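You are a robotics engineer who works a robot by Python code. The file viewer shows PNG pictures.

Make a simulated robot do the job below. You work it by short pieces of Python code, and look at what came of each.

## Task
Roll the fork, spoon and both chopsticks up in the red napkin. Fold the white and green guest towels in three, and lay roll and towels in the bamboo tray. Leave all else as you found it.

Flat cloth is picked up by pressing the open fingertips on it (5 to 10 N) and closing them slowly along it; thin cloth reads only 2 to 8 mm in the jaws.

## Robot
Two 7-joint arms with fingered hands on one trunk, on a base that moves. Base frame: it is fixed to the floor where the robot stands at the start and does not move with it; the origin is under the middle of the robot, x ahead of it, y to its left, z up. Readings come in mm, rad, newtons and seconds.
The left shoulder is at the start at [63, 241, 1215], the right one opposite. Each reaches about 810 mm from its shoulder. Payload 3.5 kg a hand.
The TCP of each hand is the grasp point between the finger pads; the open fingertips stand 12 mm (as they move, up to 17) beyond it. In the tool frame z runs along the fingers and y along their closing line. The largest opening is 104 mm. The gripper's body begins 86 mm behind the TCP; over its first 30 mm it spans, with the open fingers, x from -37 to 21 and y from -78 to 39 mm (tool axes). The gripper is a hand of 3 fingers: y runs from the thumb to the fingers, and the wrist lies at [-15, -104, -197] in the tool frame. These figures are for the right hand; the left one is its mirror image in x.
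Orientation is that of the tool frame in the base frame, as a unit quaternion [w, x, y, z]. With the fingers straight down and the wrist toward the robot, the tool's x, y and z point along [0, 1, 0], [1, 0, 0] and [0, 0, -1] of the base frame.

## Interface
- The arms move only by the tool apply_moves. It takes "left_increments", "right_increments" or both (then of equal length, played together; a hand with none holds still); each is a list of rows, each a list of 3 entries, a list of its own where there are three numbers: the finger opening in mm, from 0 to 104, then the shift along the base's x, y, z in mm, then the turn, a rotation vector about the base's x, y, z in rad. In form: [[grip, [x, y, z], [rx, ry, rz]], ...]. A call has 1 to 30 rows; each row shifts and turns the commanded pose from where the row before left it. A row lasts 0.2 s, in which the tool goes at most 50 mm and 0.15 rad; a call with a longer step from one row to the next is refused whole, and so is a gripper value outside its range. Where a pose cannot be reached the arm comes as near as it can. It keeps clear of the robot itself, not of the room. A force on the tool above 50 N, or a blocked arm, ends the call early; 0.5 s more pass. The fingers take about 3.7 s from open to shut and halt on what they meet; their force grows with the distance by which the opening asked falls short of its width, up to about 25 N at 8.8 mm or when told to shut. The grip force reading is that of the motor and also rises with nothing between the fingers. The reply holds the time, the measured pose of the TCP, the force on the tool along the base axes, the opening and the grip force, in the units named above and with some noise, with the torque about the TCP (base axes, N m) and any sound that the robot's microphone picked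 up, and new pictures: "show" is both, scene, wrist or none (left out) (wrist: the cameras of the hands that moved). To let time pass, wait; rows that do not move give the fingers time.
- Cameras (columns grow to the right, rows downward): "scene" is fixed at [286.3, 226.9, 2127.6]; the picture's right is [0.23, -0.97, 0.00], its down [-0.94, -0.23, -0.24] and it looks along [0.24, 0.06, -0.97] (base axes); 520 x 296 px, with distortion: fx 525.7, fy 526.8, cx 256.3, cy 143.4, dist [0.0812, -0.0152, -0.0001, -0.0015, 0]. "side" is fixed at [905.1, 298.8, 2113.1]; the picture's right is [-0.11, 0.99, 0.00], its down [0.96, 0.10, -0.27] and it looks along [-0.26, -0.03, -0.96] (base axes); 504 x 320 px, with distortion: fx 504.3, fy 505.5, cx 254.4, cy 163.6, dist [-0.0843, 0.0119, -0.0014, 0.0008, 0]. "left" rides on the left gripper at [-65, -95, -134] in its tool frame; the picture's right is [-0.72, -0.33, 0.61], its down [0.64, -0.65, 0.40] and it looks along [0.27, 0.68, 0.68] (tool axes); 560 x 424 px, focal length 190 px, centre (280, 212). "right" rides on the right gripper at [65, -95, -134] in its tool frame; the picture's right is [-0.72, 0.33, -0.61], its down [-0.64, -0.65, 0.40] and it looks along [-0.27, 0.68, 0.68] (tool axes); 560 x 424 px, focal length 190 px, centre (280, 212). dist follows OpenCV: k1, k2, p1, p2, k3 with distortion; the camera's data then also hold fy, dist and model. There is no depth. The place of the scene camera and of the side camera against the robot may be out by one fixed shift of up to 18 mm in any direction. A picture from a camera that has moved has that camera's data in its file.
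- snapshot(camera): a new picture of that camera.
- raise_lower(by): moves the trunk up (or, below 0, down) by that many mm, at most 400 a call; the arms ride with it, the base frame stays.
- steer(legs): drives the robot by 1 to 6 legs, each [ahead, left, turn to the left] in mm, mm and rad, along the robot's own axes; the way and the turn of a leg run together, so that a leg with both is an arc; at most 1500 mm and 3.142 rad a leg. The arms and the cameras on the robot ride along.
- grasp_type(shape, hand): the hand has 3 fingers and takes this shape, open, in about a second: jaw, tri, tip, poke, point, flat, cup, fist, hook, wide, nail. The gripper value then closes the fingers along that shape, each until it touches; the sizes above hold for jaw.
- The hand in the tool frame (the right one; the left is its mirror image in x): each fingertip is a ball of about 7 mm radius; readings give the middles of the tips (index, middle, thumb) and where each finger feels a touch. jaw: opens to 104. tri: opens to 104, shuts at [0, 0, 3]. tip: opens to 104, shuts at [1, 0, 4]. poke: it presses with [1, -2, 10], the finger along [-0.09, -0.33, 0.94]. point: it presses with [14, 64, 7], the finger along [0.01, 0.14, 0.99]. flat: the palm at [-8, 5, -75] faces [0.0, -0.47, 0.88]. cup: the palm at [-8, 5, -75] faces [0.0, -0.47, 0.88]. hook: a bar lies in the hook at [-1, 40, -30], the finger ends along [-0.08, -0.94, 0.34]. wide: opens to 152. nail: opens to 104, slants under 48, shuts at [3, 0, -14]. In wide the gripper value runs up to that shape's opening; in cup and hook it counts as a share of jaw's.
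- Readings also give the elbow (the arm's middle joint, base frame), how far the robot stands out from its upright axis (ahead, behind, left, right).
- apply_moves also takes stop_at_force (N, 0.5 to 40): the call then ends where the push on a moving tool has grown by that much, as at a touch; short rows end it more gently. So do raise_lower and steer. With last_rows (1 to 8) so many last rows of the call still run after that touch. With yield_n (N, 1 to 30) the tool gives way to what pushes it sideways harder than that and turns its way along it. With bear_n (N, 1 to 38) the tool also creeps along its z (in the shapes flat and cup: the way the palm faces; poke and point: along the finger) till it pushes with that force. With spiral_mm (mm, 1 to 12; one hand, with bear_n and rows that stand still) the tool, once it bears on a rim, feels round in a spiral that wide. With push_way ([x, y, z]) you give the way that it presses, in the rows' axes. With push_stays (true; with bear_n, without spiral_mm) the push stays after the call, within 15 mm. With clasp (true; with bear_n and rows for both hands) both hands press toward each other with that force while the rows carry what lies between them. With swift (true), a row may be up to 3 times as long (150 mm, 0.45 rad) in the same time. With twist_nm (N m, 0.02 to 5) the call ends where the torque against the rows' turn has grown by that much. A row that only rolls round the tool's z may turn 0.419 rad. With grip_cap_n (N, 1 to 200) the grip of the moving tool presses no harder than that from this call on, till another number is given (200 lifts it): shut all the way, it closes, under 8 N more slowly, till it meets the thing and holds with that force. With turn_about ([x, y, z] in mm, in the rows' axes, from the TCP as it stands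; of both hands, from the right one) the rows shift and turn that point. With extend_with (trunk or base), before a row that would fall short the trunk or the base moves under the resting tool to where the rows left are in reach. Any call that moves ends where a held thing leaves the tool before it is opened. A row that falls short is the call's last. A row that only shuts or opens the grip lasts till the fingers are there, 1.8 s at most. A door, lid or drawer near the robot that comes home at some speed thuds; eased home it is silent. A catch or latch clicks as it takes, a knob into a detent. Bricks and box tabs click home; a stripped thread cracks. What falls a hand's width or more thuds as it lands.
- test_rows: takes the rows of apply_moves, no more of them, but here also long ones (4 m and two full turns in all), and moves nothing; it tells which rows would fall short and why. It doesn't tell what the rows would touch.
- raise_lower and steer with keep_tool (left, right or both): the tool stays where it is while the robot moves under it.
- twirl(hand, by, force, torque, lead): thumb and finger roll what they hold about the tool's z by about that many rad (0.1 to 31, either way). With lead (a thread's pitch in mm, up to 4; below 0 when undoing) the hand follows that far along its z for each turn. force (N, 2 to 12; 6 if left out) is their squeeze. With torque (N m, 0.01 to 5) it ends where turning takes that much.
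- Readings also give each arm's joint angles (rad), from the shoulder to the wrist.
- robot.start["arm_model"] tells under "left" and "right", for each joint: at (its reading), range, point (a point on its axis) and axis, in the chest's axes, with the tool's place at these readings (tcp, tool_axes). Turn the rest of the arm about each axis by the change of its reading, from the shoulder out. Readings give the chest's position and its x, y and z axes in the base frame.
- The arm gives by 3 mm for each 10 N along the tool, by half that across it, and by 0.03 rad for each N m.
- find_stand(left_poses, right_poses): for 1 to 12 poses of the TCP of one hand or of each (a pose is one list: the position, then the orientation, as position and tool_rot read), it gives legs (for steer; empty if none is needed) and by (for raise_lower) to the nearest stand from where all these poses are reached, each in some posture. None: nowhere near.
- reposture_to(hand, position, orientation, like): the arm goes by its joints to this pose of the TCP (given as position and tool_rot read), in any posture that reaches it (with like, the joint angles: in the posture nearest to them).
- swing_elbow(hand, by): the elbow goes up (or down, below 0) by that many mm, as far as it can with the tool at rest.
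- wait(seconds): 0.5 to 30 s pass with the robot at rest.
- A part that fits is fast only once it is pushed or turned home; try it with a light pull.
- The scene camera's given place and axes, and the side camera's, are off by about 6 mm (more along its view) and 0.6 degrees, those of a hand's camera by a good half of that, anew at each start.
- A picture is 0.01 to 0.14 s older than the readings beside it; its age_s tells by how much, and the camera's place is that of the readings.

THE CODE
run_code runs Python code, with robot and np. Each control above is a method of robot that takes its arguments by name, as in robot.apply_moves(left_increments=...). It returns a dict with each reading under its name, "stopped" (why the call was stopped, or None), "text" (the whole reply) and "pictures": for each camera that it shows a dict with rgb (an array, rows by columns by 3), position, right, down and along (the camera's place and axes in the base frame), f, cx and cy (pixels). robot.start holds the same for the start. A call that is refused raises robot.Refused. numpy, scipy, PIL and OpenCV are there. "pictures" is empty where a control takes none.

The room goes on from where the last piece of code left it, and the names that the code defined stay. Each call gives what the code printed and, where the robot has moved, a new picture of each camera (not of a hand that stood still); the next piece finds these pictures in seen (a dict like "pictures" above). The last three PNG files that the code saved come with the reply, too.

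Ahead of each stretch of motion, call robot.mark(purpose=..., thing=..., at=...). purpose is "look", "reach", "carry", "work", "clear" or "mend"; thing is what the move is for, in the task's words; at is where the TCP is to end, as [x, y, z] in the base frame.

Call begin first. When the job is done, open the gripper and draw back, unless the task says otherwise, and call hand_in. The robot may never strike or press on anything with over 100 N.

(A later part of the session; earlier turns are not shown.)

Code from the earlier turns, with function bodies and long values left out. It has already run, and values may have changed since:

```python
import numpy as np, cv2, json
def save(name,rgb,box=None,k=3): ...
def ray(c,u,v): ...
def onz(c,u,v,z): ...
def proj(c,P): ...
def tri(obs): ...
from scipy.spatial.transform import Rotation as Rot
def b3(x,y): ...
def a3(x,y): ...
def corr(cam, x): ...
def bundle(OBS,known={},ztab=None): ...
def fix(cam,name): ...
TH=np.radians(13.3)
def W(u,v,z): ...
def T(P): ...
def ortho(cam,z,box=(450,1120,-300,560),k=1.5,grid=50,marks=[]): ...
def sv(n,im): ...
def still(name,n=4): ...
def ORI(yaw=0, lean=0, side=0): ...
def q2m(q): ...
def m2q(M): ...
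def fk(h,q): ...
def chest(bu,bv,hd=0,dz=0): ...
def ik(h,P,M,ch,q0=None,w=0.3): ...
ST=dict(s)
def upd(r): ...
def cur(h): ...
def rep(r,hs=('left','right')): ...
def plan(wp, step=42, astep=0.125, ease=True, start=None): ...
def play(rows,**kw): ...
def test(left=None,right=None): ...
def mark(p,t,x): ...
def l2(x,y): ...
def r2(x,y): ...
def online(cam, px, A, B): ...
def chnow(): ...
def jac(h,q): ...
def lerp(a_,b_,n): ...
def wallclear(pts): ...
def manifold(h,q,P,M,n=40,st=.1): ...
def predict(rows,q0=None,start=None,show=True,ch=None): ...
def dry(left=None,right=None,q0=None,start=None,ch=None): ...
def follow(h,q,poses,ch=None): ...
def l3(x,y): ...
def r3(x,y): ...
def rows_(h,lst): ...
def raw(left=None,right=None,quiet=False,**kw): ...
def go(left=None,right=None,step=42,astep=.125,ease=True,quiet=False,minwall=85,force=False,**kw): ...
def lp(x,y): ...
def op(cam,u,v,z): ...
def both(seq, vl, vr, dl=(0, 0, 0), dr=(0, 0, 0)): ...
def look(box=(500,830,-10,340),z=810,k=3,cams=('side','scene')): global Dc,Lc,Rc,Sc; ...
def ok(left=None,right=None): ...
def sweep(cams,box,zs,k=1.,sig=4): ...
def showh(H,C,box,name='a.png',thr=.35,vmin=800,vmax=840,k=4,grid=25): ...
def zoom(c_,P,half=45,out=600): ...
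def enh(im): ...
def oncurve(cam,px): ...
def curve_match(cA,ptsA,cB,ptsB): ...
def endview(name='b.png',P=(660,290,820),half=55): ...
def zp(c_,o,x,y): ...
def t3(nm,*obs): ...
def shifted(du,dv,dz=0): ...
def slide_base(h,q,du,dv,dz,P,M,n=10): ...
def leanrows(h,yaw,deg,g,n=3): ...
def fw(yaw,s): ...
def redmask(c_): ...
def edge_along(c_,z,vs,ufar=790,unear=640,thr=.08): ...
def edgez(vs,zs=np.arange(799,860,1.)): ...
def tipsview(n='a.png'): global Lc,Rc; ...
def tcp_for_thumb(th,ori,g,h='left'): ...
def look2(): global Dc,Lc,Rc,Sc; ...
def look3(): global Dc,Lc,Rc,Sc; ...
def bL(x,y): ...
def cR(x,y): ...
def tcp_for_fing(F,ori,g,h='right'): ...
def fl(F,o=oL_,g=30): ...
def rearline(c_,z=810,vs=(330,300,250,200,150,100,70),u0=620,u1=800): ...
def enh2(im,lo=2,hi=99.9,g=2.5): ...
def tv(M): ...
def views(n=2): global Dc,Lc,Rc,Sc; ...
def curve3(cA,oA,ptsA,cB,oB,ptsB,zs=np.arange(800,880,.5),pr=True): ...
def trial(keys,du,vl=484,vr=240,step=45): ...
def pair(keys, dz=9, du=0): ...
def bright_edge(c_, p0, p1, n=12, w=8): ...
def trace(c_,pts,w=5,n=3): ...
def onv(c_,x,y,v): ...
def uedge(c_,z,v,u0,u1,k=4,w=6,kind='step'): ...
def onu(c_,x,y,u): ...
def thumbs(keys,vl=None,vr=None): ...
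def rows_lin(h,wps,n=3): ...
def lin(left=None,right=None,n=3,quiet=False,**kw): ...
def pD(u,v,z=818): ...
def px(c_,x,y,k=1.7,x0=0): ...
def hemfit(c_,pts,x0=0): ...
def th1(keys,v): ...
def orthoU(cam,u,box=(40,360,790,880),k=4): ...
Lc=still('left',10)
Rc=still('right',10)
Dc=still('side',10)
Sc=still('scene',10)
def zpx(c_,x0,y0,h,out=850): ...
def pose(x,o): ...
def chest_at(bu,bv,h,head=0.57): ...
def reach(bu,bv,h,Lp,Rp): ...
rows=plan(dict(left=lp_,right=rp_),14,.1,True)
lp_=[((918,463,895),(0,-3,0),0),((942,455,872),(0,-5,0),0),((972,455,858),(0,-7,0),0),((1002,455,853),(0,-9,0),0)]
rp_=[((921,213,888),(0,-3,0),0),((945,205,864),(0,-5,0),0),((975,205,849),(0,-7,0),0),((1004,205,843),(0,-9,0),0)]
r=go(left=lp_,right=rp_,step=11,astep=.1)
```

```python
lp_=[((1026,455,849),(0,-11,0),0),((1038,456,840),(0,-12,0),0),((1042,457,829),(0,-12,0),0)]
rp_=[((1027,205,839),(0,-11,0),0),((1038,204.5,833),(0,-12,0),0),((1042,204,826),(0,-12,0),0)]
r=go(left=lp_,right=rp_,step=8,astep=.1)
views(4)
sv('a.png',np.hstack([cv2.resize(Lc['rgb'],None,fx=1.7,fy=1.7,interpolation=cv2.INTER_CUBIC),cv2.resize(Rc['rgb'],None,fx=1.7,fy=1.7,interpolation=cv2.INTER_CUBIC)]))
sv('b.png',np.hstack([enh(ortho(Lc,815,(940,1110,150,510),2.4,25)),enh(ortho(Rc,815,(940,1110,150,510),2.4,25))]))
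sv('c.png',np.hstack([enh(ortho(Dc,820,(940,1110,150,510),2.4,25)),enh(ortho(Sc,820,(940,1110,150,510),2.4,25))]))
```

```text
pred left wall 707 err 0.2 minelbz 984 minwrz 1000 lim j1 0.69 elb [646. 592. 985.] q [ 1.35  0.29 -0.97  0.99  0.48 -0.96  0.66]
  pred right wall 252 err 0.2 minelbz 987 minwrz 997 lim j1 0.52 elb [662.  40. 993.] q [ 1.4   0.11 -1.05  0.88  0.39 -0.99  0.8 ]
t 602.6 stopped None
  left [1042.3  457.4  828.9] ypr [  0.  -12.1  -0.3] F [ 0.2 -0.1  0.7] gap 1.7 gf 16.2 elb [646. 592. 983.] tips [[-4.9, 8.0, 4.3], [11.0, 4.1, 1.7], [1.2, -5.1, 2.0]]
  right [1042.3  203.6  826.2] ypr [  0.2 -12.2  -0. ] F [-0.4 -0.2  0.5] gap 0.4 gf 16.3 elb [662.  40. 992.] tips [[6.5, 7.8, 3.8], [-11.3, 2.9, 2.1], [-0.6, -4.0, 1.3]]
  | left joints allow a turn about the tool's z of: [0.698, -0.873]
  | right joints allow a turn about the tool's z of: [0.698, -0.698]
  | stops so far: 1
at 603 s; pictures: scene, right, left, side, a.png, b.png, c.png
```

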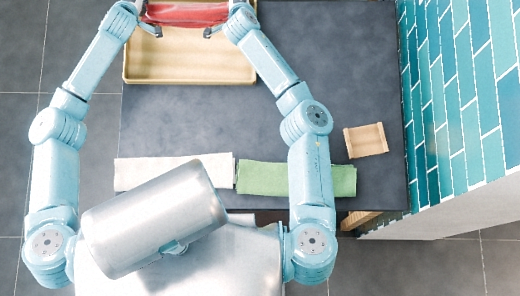

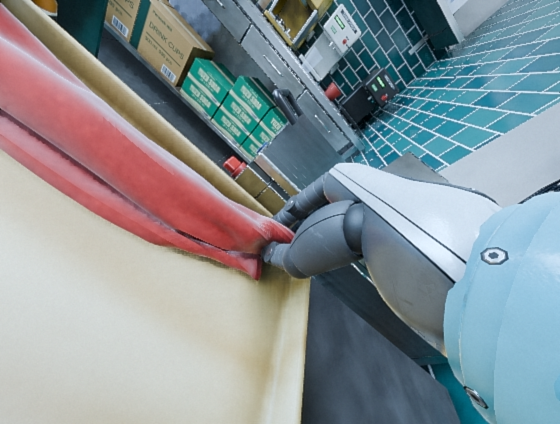

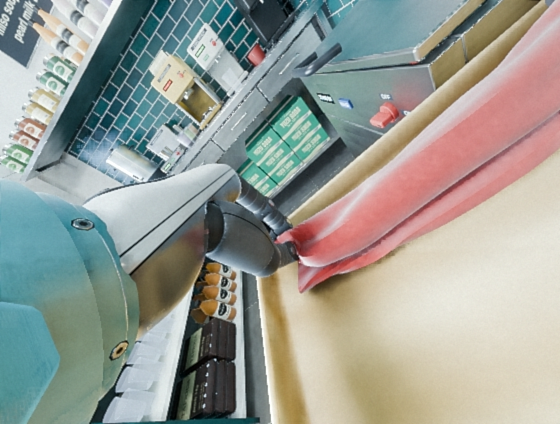

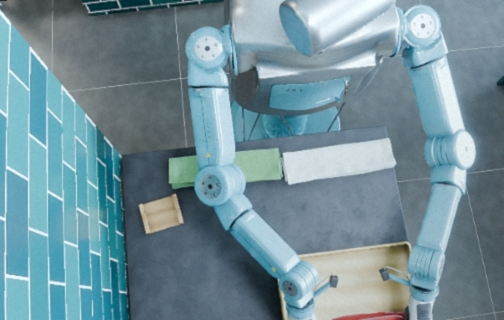

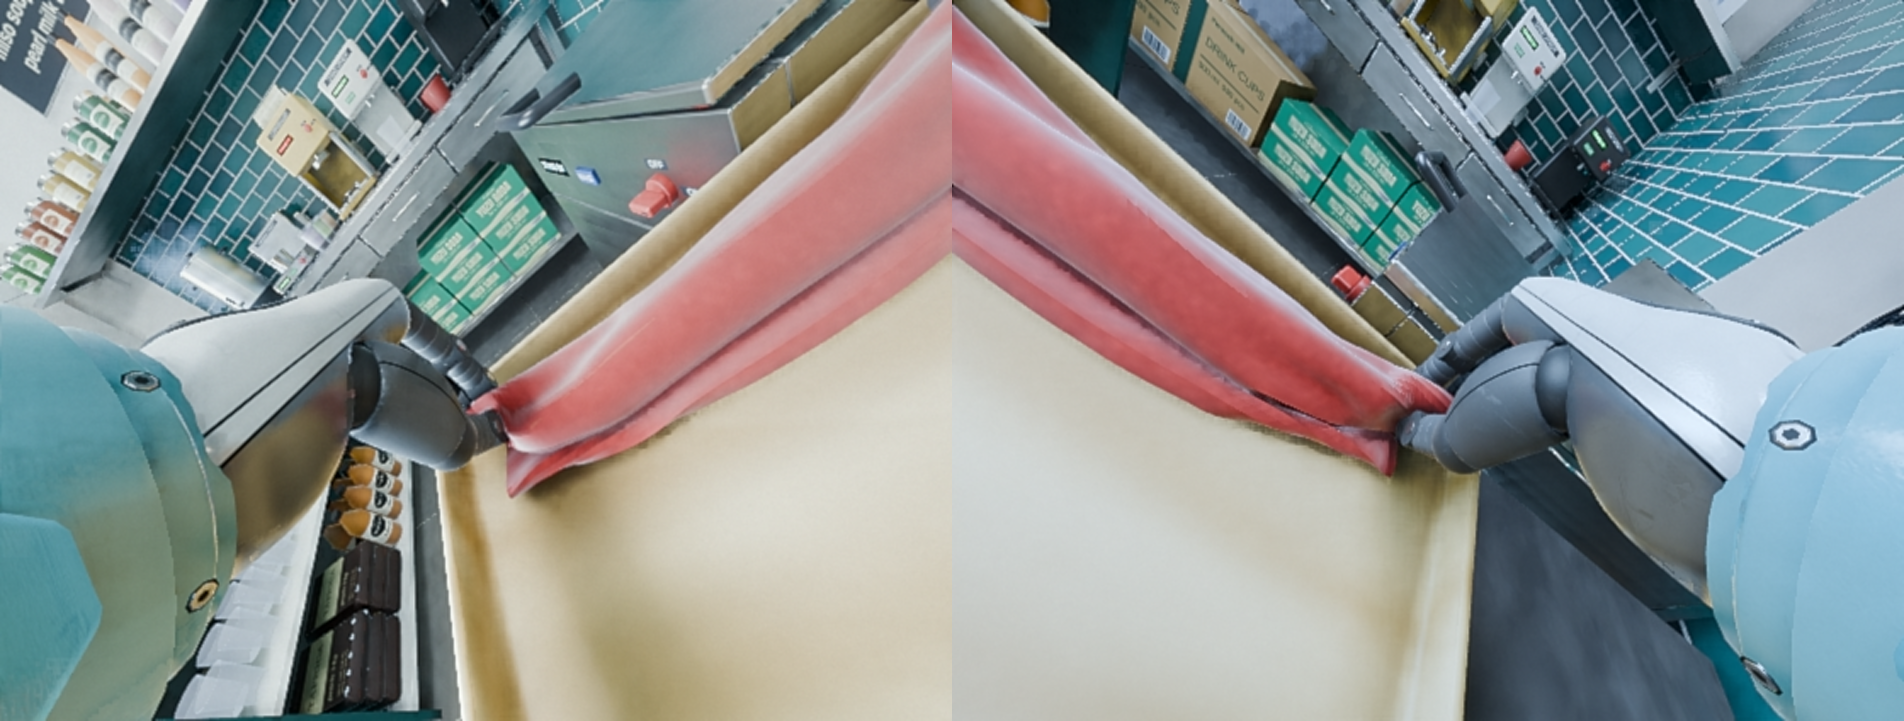

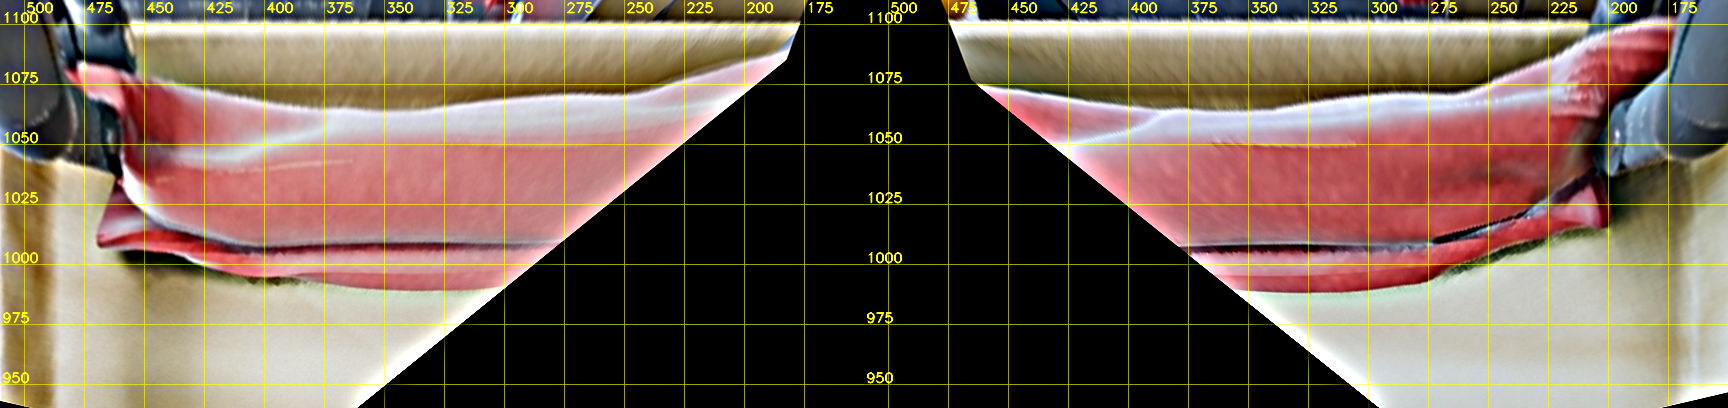

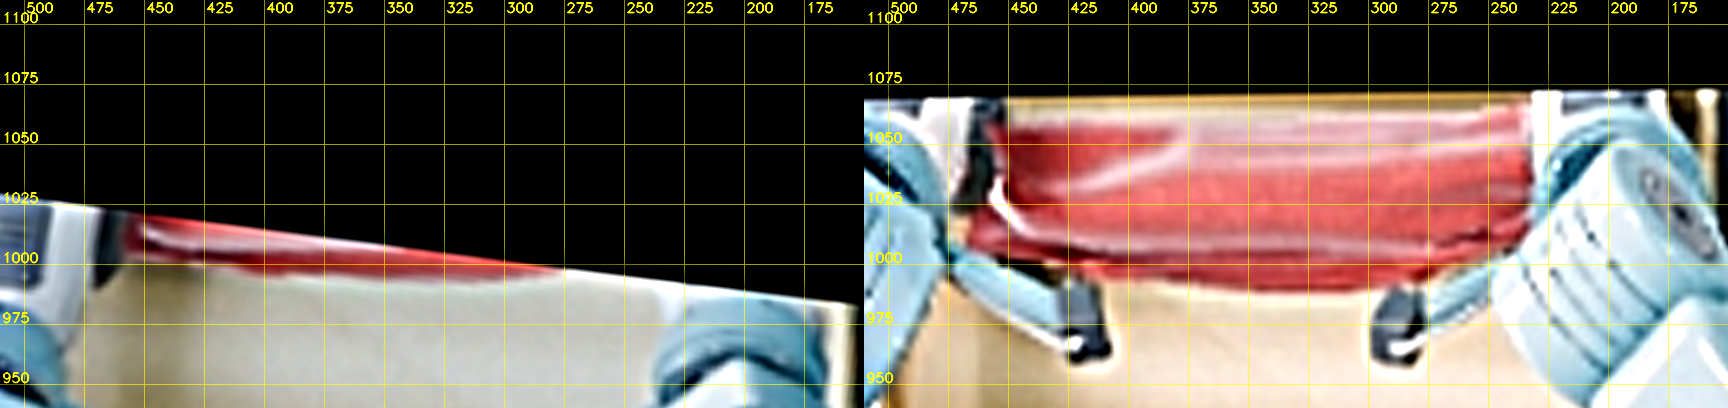

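```python
r=go(left=[((1049.5,457.5,828),(0,-12,0),0)],right=[((1048.5,203.5,826),(0,-12,0),0)],step=6,quiet=True)
mark('clear','red napkin roll',(1035,470,880))
r=raw(left=[(8,(-1,0,0)),(16,(-2,0,0)),(24,(-3,0,1)),(26,(-1,4,2)),(26,(0,6,6)),(26,(-2,4,14)),(26,(-5,0,22))],
      right=[(8,(-1,0,0)),(16,(-2,0,0)),(24,(-3,0,1)),(26,(-1,-4,2)),(26,(0,-6,6)),(26,(-2,-4,14)),(26,(-5,0,22))])
views(4)
sv('a.png',np.hstack([cv2.resize(Lc['rgb'],None,fx=1.7,fy=1.7,interpolation=cv2.INTER_CUBIC),cv2.resize(Rc['rgb'],None,fx=1.7,fy=1.7,interpolation=cv2.INTER_CUBIC)]))
sv('b.png',np.hstack([enh(ortho(Lc,818,(940,1110,150,510),2.4,25)),enh(ortho(Rc,818,(940,1110,150,510),2.4,25))]))
sv('c.png',np.hstack([enh(ortho(Dc,820,(940,1110,150,510),2.4,25)),enh(ortho(Sc,820,(940,1110,150,510),2.4,25))]))
```

```text
t 606.4 stopped None
  left [1035.3  471.2  873.4] ypr [ -0.  -12.1   0.2] F [-0.4 -0.  -0.2] gap 25.8 gf 0.0 elb [648. 613. 999.] tips [[-5.7, 20.0, 4.1], [10.6, 19.6, 3.7], [0.5, -21.4, 2.4]]
  right [1034.4  189.6  871.4] ypr [ -0.2 -11.9   0. ] F [-0.3 -0.  -0.2] gap 25.6 gf 0.0 elb [ 665.   14. 1006.] tips [[5.8, 20.2, 3.8], [-9.9, 20.0, 3.9], [0.5, -20.9, 2.6]]
  | left joints allow a turn about the tool's z of: [0.873, -1.047]
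  | right joints allow a turn about the tool's z of: [0.873, -0.873]
  | stops so far: 1
at 607 s; pictures: scene, right, left, side, a.png, b.png, c.png
```

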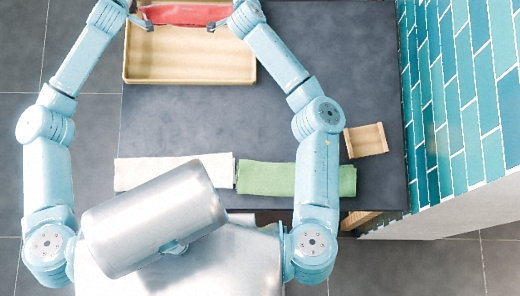

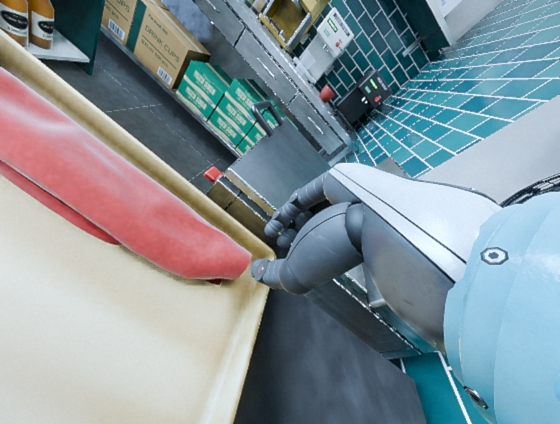

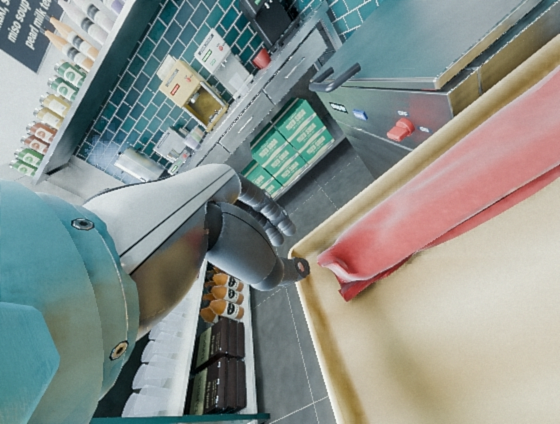

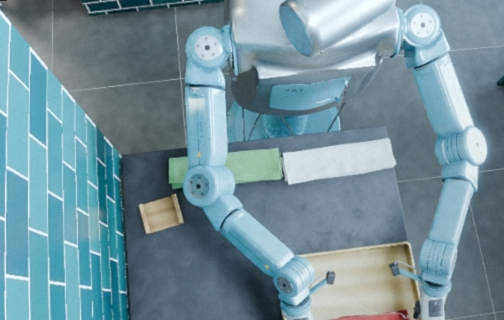

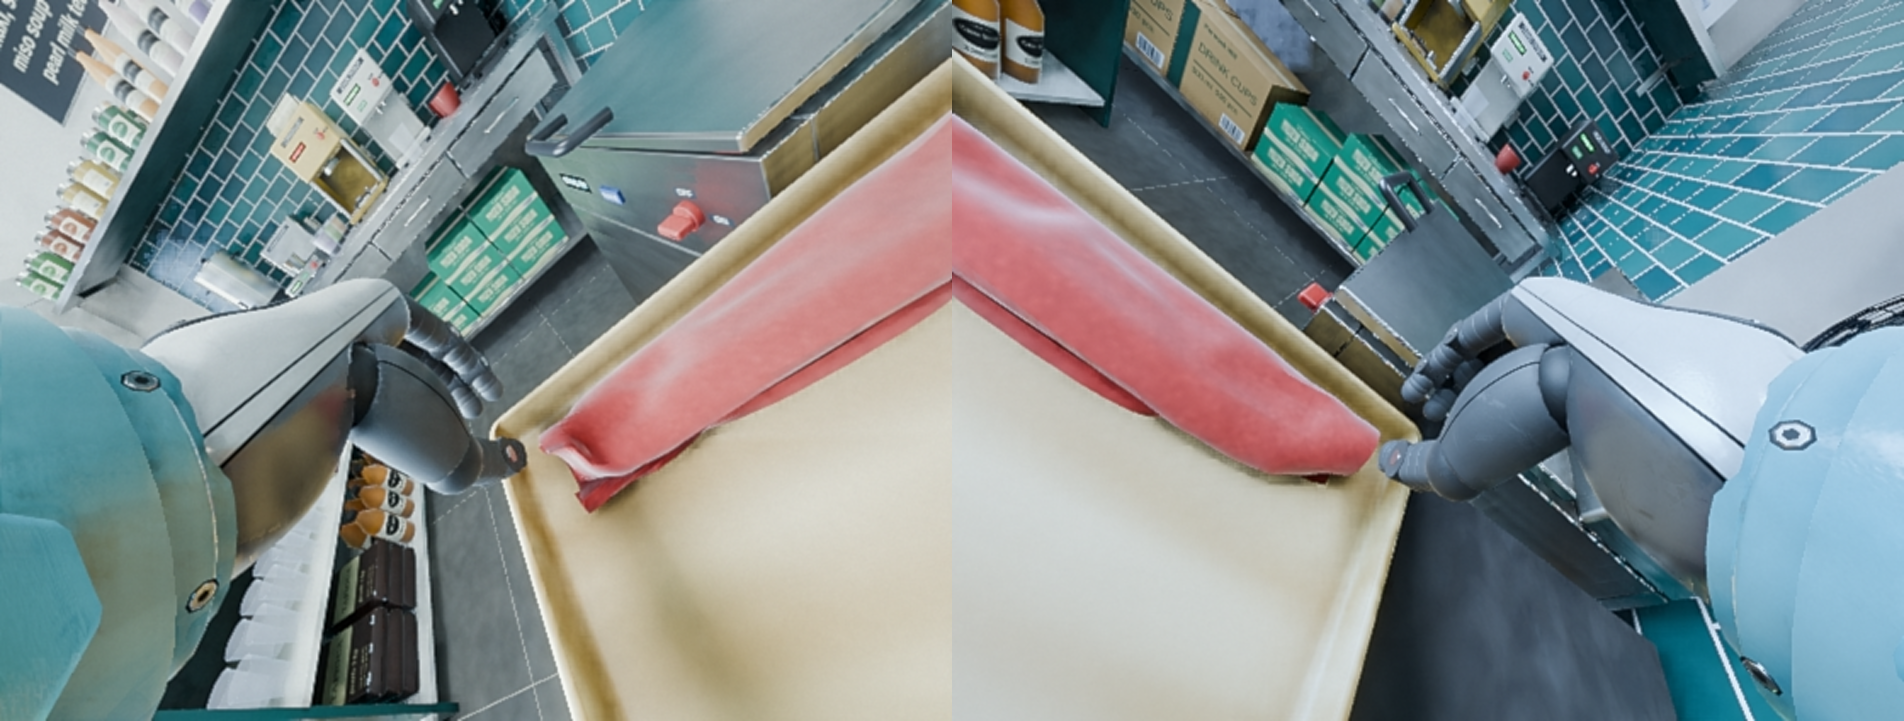

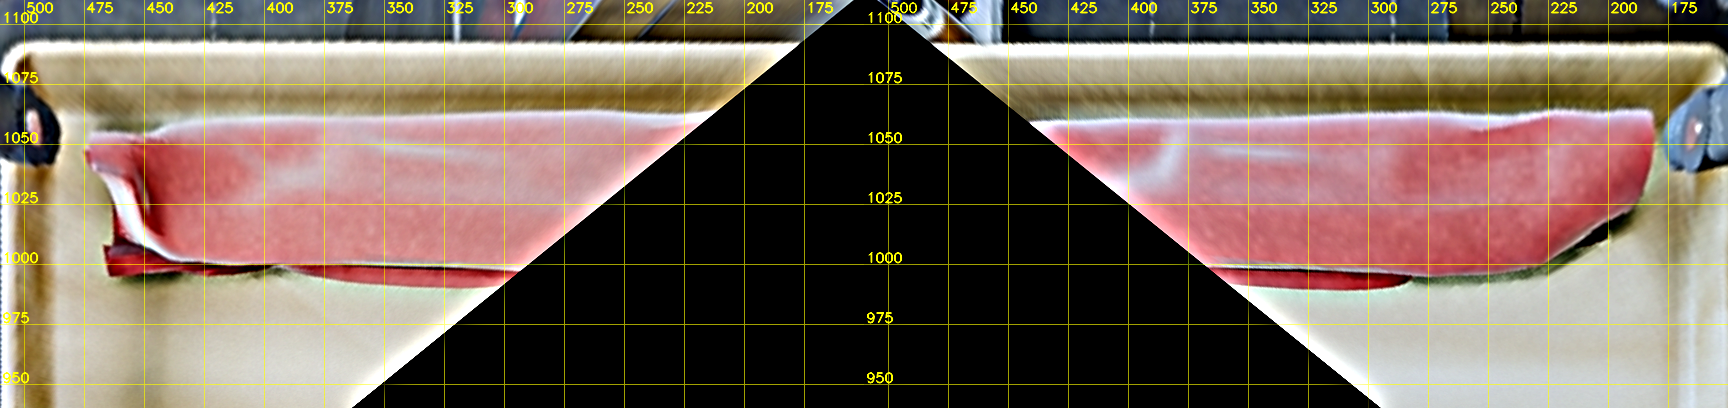

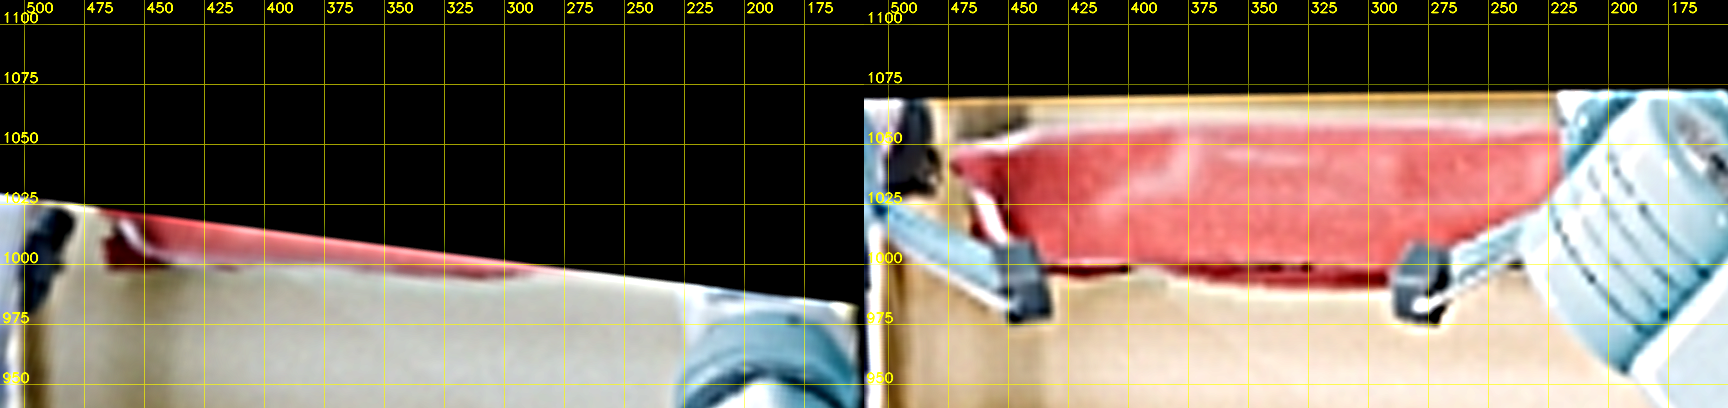

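```python
def chest_at(bu,bv,h,head=0.3):
    a=TH+np.radians(head);pit=np.radians(np.interp(h,[-115,0,80],[13.0,6.8,3.8]));ah=np.interp(h,[-115,0,80],[83,41,24])
    R_=(Rot.from_euler('z',a)*Rot.from_euler('y',pit)).as_matrix()
    return W(bu,bv,0)+np.array([np.cos(a),np.sin(a),0])*ah+np.array([0,0,1217+h]),R_
def fingkeys(keys,vl,vr):
    return ([(tuple(tcp_for_fing((u,vl,z),(0,l,0),g,'left')),(0,l,0),g) for u,z,l,g in keys],[(tuple(tcp_for_fing((u,vr,z),(0,l,0),g,'right')),(0,l,0),g) for u,z,l,g in keys])
keys=[(700,880,-20,104),(590,850,-30,104),(590,819,-30,104),(546,819,-42,77),(503,819,-55,50),(503,819,-55,10),(500,900,-50,10)]
L,R=fingkeys(keys,466,252)
def trypath(bu,bv,h,L,R):
    ch=chest_at(bu,bv,h);c0=chnow();out={}
    for hd,P in(('left',L),('right',R)):
        p,M=cur(hd);p2=ch[0]+ch[1]@c0[1].T@(p-c0[0]);M2=ch[1]@c0[1].T@M
        rows=plan({hd:P},20,.1,True,start={hd:(p2,M2)})
        res=predict(rows,start={hd:(p2,M2)},show=False,ch=ch)[hd]
        Q=np.array([x[0] for x in res['o']])
        print(bu,bv,h,hd,'err %.1f'%res['err'],'lim',res['lim'],'wall %.0f'%res['wall'],'minelbz %.0f'%res['elbz'],'elb',res['o'][-6][2][3].round(),'q',res['o'][-6][0].round(2))
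for bu in(0,30,60): trypath(bu,340,-115,L,R)
r_=robot.find_stand(left_poses=[pose(x,o) for x,o,g in L[1:]],right_poses=[pose(x,o) for x,o,g in R[1:]]);print(r_['text'])
```

```text
0 340 -115 left err 0.2 lim (3, 0.06913734089517742) wall 717 minelbz 889 elb [255. 753. 901.] q [ 0.91  0.69 -1.66  2.18 -0.98 -1.58  1.68]
0 340 -115 right err 0.2 lim (3, 0.129248998526597) wall 273 minelbz 880 elb [272. -38. 887.] q [ 0.91  0.57 -1.67  2.13 -0.97 -1.64  1.63]
30 340 -115 left err 4.8 lim (3, 0.01999499999999932) wall 717 minelbz 889 elb [287. 752. 902.] q [ 0.93  0.69 -1.78  2.23 -1.03 -1.68  1.69]
30 340 -115 right err 0.2 lim (3, 0.06174921684909718) wall 255 minelbz 877 elb [298. -37. 883.] q [ 0.9   0.57 -1.74  2.19 -1.02 -1.72  1.61]
60 340 -115 left err 17.2 lim (3, 0.01998299999999764) wall 717 minelbz 886 elb [307. 752. 895.] q [ 0.88  0.69 -1.83  2.29 -1.1  -1.75  1.65]
60 340 -115 right err 3.0 lim (3, 0.01999499999999932) wall 239 minelbz 877 elb [334. -31. 884.] q [ 0.93  0.54 -1.88  2.23 -1.06 -1.85  1.61]
legs: [[-225.0, 0.0, 0.0]]
by: 100.0
at 607 s; pictures: scene, side
```

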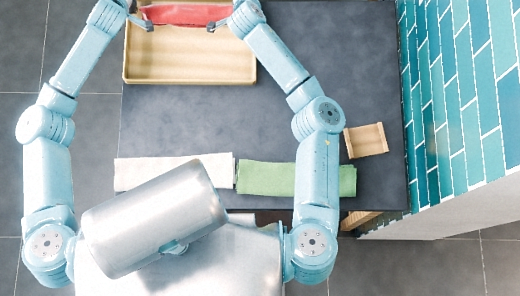

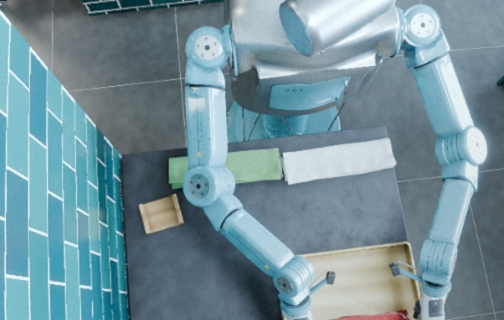

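```python
for bu,h in[(50,-15),(50,10),(30,-15),(70,10)]: trypath(bu,340,h,L,R)
for bu,h in[(220,-15),(250,-15),(250,10),(270,10)]:
    for l in(-40,-20): print(bu,h,l,reach(bu,340,h,((955,437,830),(0,l,0)),((955,223,830),(0,l,0)))[0])
```

```text
50 340 -15 left err 0.2 lim (3, 0.3312781960911466) wall 717 minelbz 951 elb [220. 730. 957.] q [ 0.54  0.61 -1.57  1.82 -1.21 -1.43  1.9 ]
50 340 -15 right err 0.2 lim (3, 0.38441326378088503) wall 285 minelbz 941 elb [233. -19. 946.] q [ 0.56  0.5  -1.59  1.78 -1.19 -1.48  1.85]
50 340 10 left err 0.2 lim (3, 0.43384579677644775) wall 717 minelbz 966 elb [201. 719. 972.] q [ 0.46  0.56 -1.49  1.7  -1.27 -1.36  1.96]
50 340 10 right err 0.2 lim (3, 0.4847132990492269) wall 296 minelbz 959 elb [217.  -9. 963.] q [ 0.49  0.47 -1.54  1.66 -1.23 -1.42  1.91]
30 340 -15 left err 0.2 lim (3, 0.37372432389951316) wall 717 minelbz 951 elb [202. 727. 956.] q [ 0.55  0.59 -1.51  1.79 -1.19 -1.37  1.9 ]
30 340 -15 right err 0.2 lim (3, 0.4252065054337053) wall 299 minelbz 943 elb [222. -16. 948.] q [ 0.59  0.49 -1.57  1.74 -1.16 -1.44  1.86]
70 340 10 left err 0.2 lim (3, 0.39555418732094827) wall 717 minelbz 965 elb [211. 722. 970.] q [ 0.42  0.58 -1.5   1.75 -1.3  -1.39  1.94]
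70 340 10 right err 0.2 lim (3, 0.4478257459225352) wall 282 minelbz 957 elb [232. -12. 962.] q [ 0.48  0.47 -1.59  1.69 -1.25 -1.47  1.91]
220 -15 -40 (np.float64(0.0), [1.05, 0.12, -1.29, 0.77, -0.67, -0.64, 1.83], [529.0, 591.0, 1021.0])
220 -15 -20 (np.float64(0.0), [1.18, 0.08, -1.24, 0.7, 0.13, -0.64, 1.13], [552.0, 580.0, 1057.0])
250 -15 -40 (np.float64(0.0), [1.01, 0.23, -1.35, 1.02, -0.59, -0.78, 1.78], [550.0, 623.0, 1013.0])
250 -15 -20 (np.float64(0.0), [1.12, 0.2, -1.25, 0.99, 0.08, -0.79, 1.2], [571.0, 616.0, 1042.0])
250 10 -40 (np.float64(0.0), [0.99, 0.15, -1.38, 0.83, -0.69, -0.7, 1.92], [544.0, 600.0, 1036.0])
250 10 -20 (np.float64(0.0), [1.1, 0.13, -1.28, 0.81, 0.05, -0.68, 1.24], [565.0, 595.0, 1065.0])
270 10 -40 (np.float64(0.0), [0.97, 0.22, -1.41, 0.98, -0.64, -0.79, 1.88], [558.0, 620.0, 1032.0])
270 10 -20 (np.float64(0.0), [1.06, 0.21, -1.28, 0.98, 0.02, -0.77, 1.27], [576.0, 617.0, 1056.0])
at 607 s; pictures: none, as the robot has not moved
```

```python
mark('reach','white guest towel',L[2][0])
r=upd(robot.raise_lower(by=110));rep(r)
r=upd(robot.steer(legs=[[-222,58,0]]));rep(r)
def basepose(): return T(np.r_[ST['robot x, y, heading'][:2],0]).round(1),round(np.degrees(ST['robot x, y, heading'][2]-TH),2),T(ST['chest position']).round()
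print(basepose())
views(4)
sv('a.png',np.hstack([enh(ortho(Dc,815,(480,1090,150,540),1.6,25)),enh(ortho(Sc,815,(480,1090,150,540),1.6,25))]))
sv('b.png',np.hstack([cv2.resize(Lc['rgb'],None,fx=1.7,fy=1.7,interpolation=cv2.INTER_CUBIC),cv2.resize(Rc['rgb'],None,fx=1.7,fy=1.7,interpolation=cv2.INTER_CUBIC)]))
```

```text
t 608.9 stopped None
  left [1035.9  470.9  982.2] ypr [ -0.2 -11.9   0. ] F [-0.4 -0.1  0.5] gap 25.8 gf 0.0 elb [ 623.  548. 1113.] tips [[-5.7, 20.0, 4.1], [10.6, 19.6, 3.7], [0.5, -21.4, 2.4]]
  right [1034.4  189.9  979.7] ypr [  0.  -11.7   0. ] F [-0.4 -0.1  0.3] gap 25.6 gf 0.0 elb [ 630.   82. 1123.] tips [[5.8, 20.2, 3.8], [-9.9, 20.0, 3.9], [0.5, -20.9, 2.6]]
  | stops so far: 1
t 610.9 stopped None
  left [819.  525.8 983.5] ypr [ -0.2 -11.9   0.1] F [-0.2  0.1  0.3] gap 25.8 gf 0.1 elb [ 407.  605. 1113.] tips [[-5.7, 20.0, 4.1], [10.6, 19.6, 3.7], [0.5, -21.4, 2.4]]
  right [816.7 244.4 981.1] ypr [ -0.2 -11.8  -0.1] F [-0.  -0.1 -0.3] gap 25.6 gf 0.1 elb [ 413.  137. 1123.] tips [[5.8, 20.2, 3.8], [-9.9, 20.0, 3.9], [0.5, -20.9, 2.6]]
  | stops so far: 1
(array([ 56.6, 340.4,   0. ]), np.float64(0.74), array([ 102.,  343., 1211.]))
at 611 s; pictures: scene, right, left, side, a.png, b.png
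```

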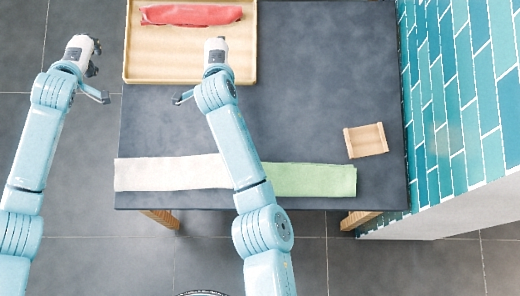

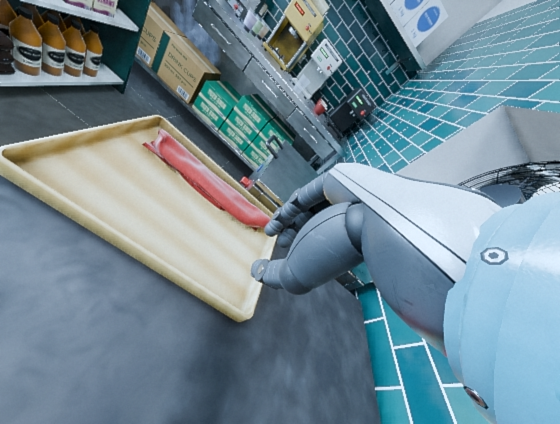

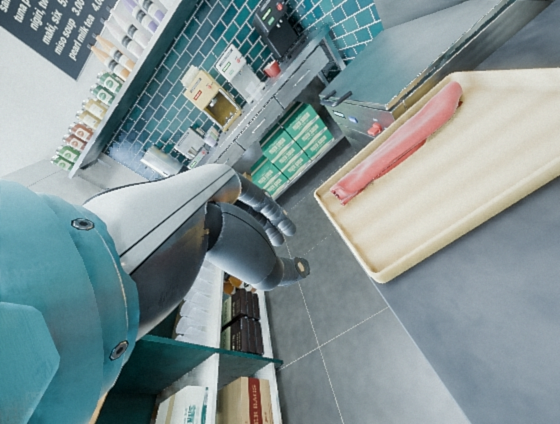

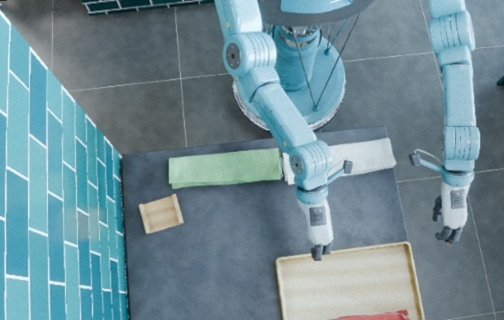

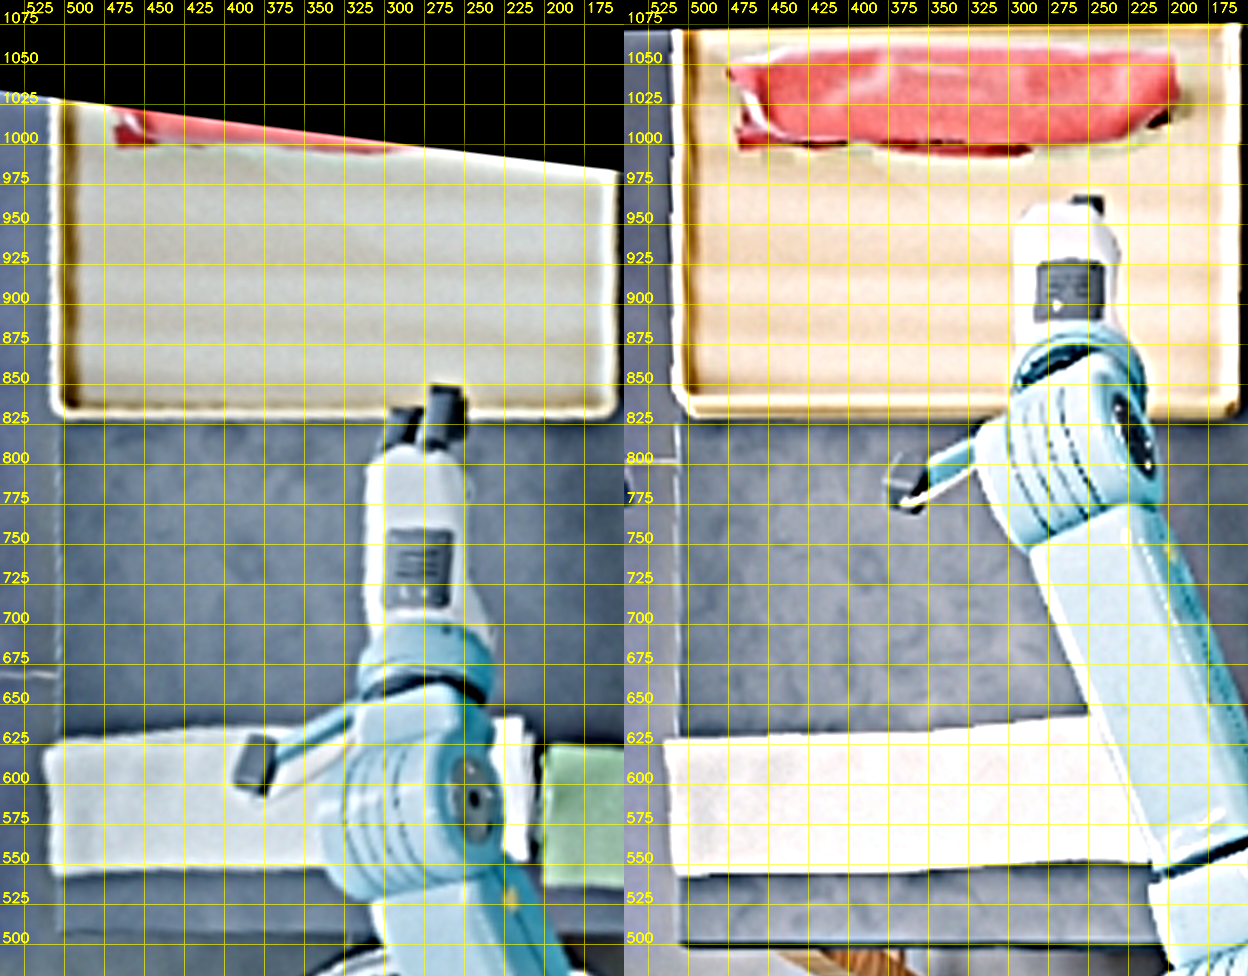

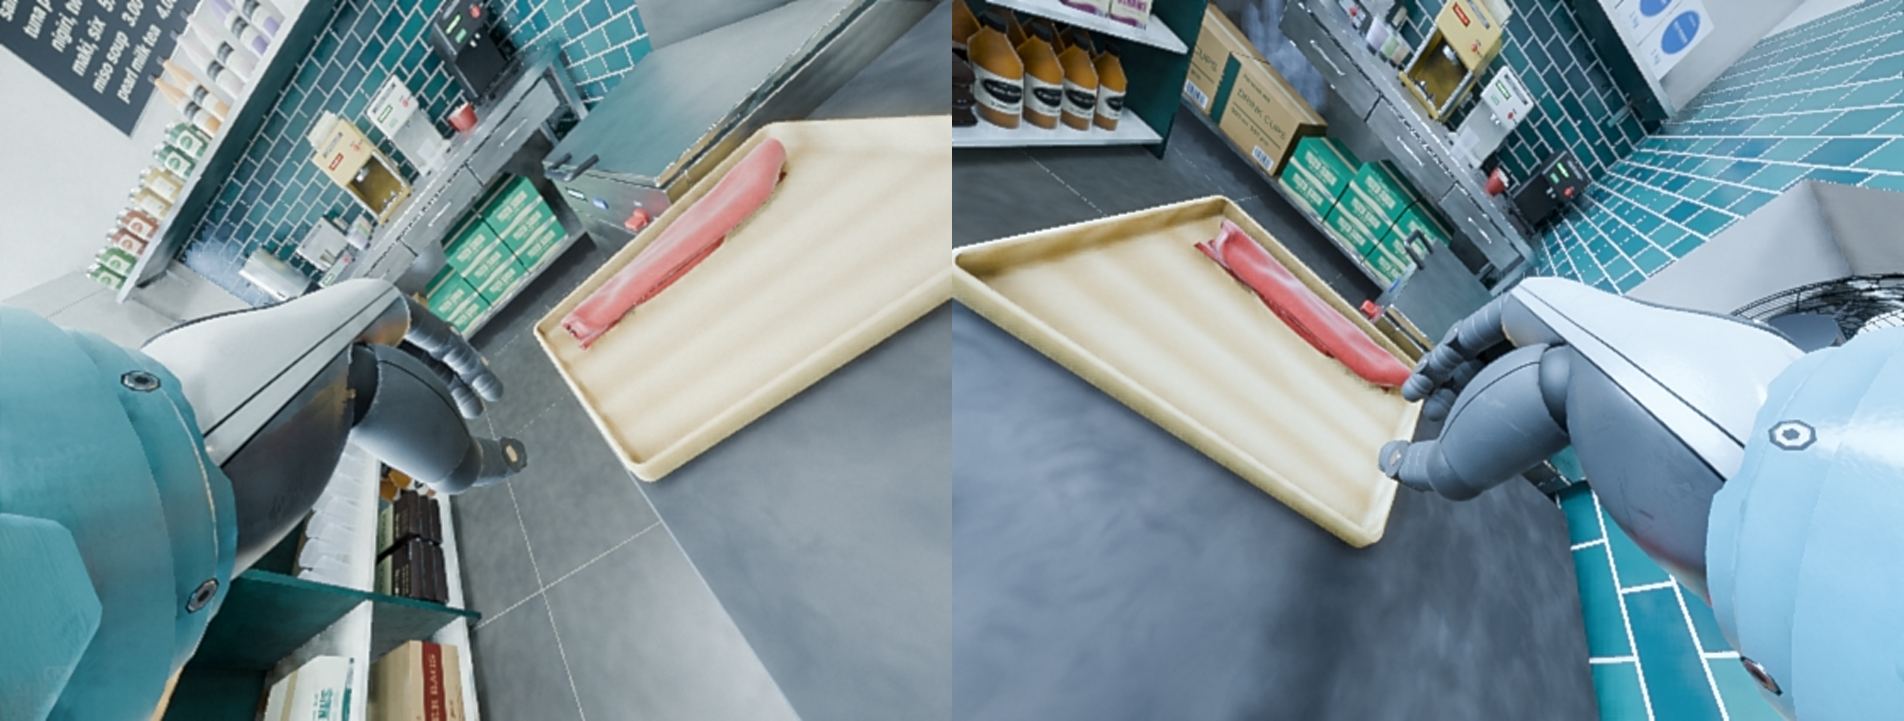

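```python
def fk1(keys,v,h): return [(tuple(tcp_for_fing((u,v,z),(0,l,0),g,h)),(0,l,0),g) for u,z,l,g in keys]
VL,VR=467,251
L=fk1([(720,965,-17,104)],492,'left')+fk1([(615,918,-23,104),(588,870,-27,104),(587,838,-28,104)],VL,'left')
R=fk1([(720,965,-17,104)],248,'right')+fk1([(620,918,-23,104),(593,870,-27,104),(592,838,-28,104)],VR,'right')
print([np.round(x[0]) for x in L],[np.round(x[0]) for x in R])
r=go(left=L,right=R,step=26,astep=.1)
views(4)
sv('a.png',np.hstack([enh2(ortho(Dc,815,(480,680,180,540),2.5,25)),enh2(ortho(Sc,815,(480,680,180,540),2.5,25))]))
sv('b.png',np.hstack([cv2.resize(Lc['rgb'],None,fx=1.7,fy=1.7,interpolation=cv2.INTER_CUBIC),cv2.resize(Rc['rgb'],None,fx=1.7,fy=1.7,interpolation=cv2.INTER_CUBIC)]))
```

```text
[array([662., 490., 951.]), array([559., 464., 898.]), array([534., 465., 847.]), array([533., 464., 814.])] [array([662., 251., 951.]), array([564., 253., 898.]), array([539., 254., 847.]), array([538., 253., 814.])]
  pred left wall 724 err 0.2 minelbz 928 minwrz 939 lim j3 0.38 elb [162. 689. 928.] q [ 0.21  0.42 -0.81  1.97 -0.6  -1.03  1.1 ]
  pred right wall 346 err 0.3 minelbz 921 minwrz 939 lim j1 0.39 elb [176.  22. 921.] q [ 0.24  0.34 -0.85  1.92 -0.64 -1.07  1.1 ]
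t 615.2 stopped None
  left [534.1 464.4 813.1] ypr [ -0.1 -27.8  -0. ] F [-1.2 -1.1  0.5] gap 103.9 gf 0.1 elb [162. 687. 926.] tips [[-5.6, 59.1, 3.4], [10.4, 59.2, 4.2], [0.4, -59.0, 2.3]]
  right [538.6 253.4 812.9] ypr [  0.1 -27.6  -0. ] F [-0.1 -0.7  0.6] gap 98.0 gf 0.1 elb [187.  14. 926.] tips [[5.9, 57.0, 3.4], [-12.1, 59.4, 3.2], [-0.5, -59.6, 1.4]]
  | left joints allow a turn about the tool's z of: [1.745, -0.873]
  | right joints allow a turn about the tool's z of: [0.873, -1.745]
  | stops so far: 1
at 617 s; pictures: scene, right, left, side, a.png, b.png
```

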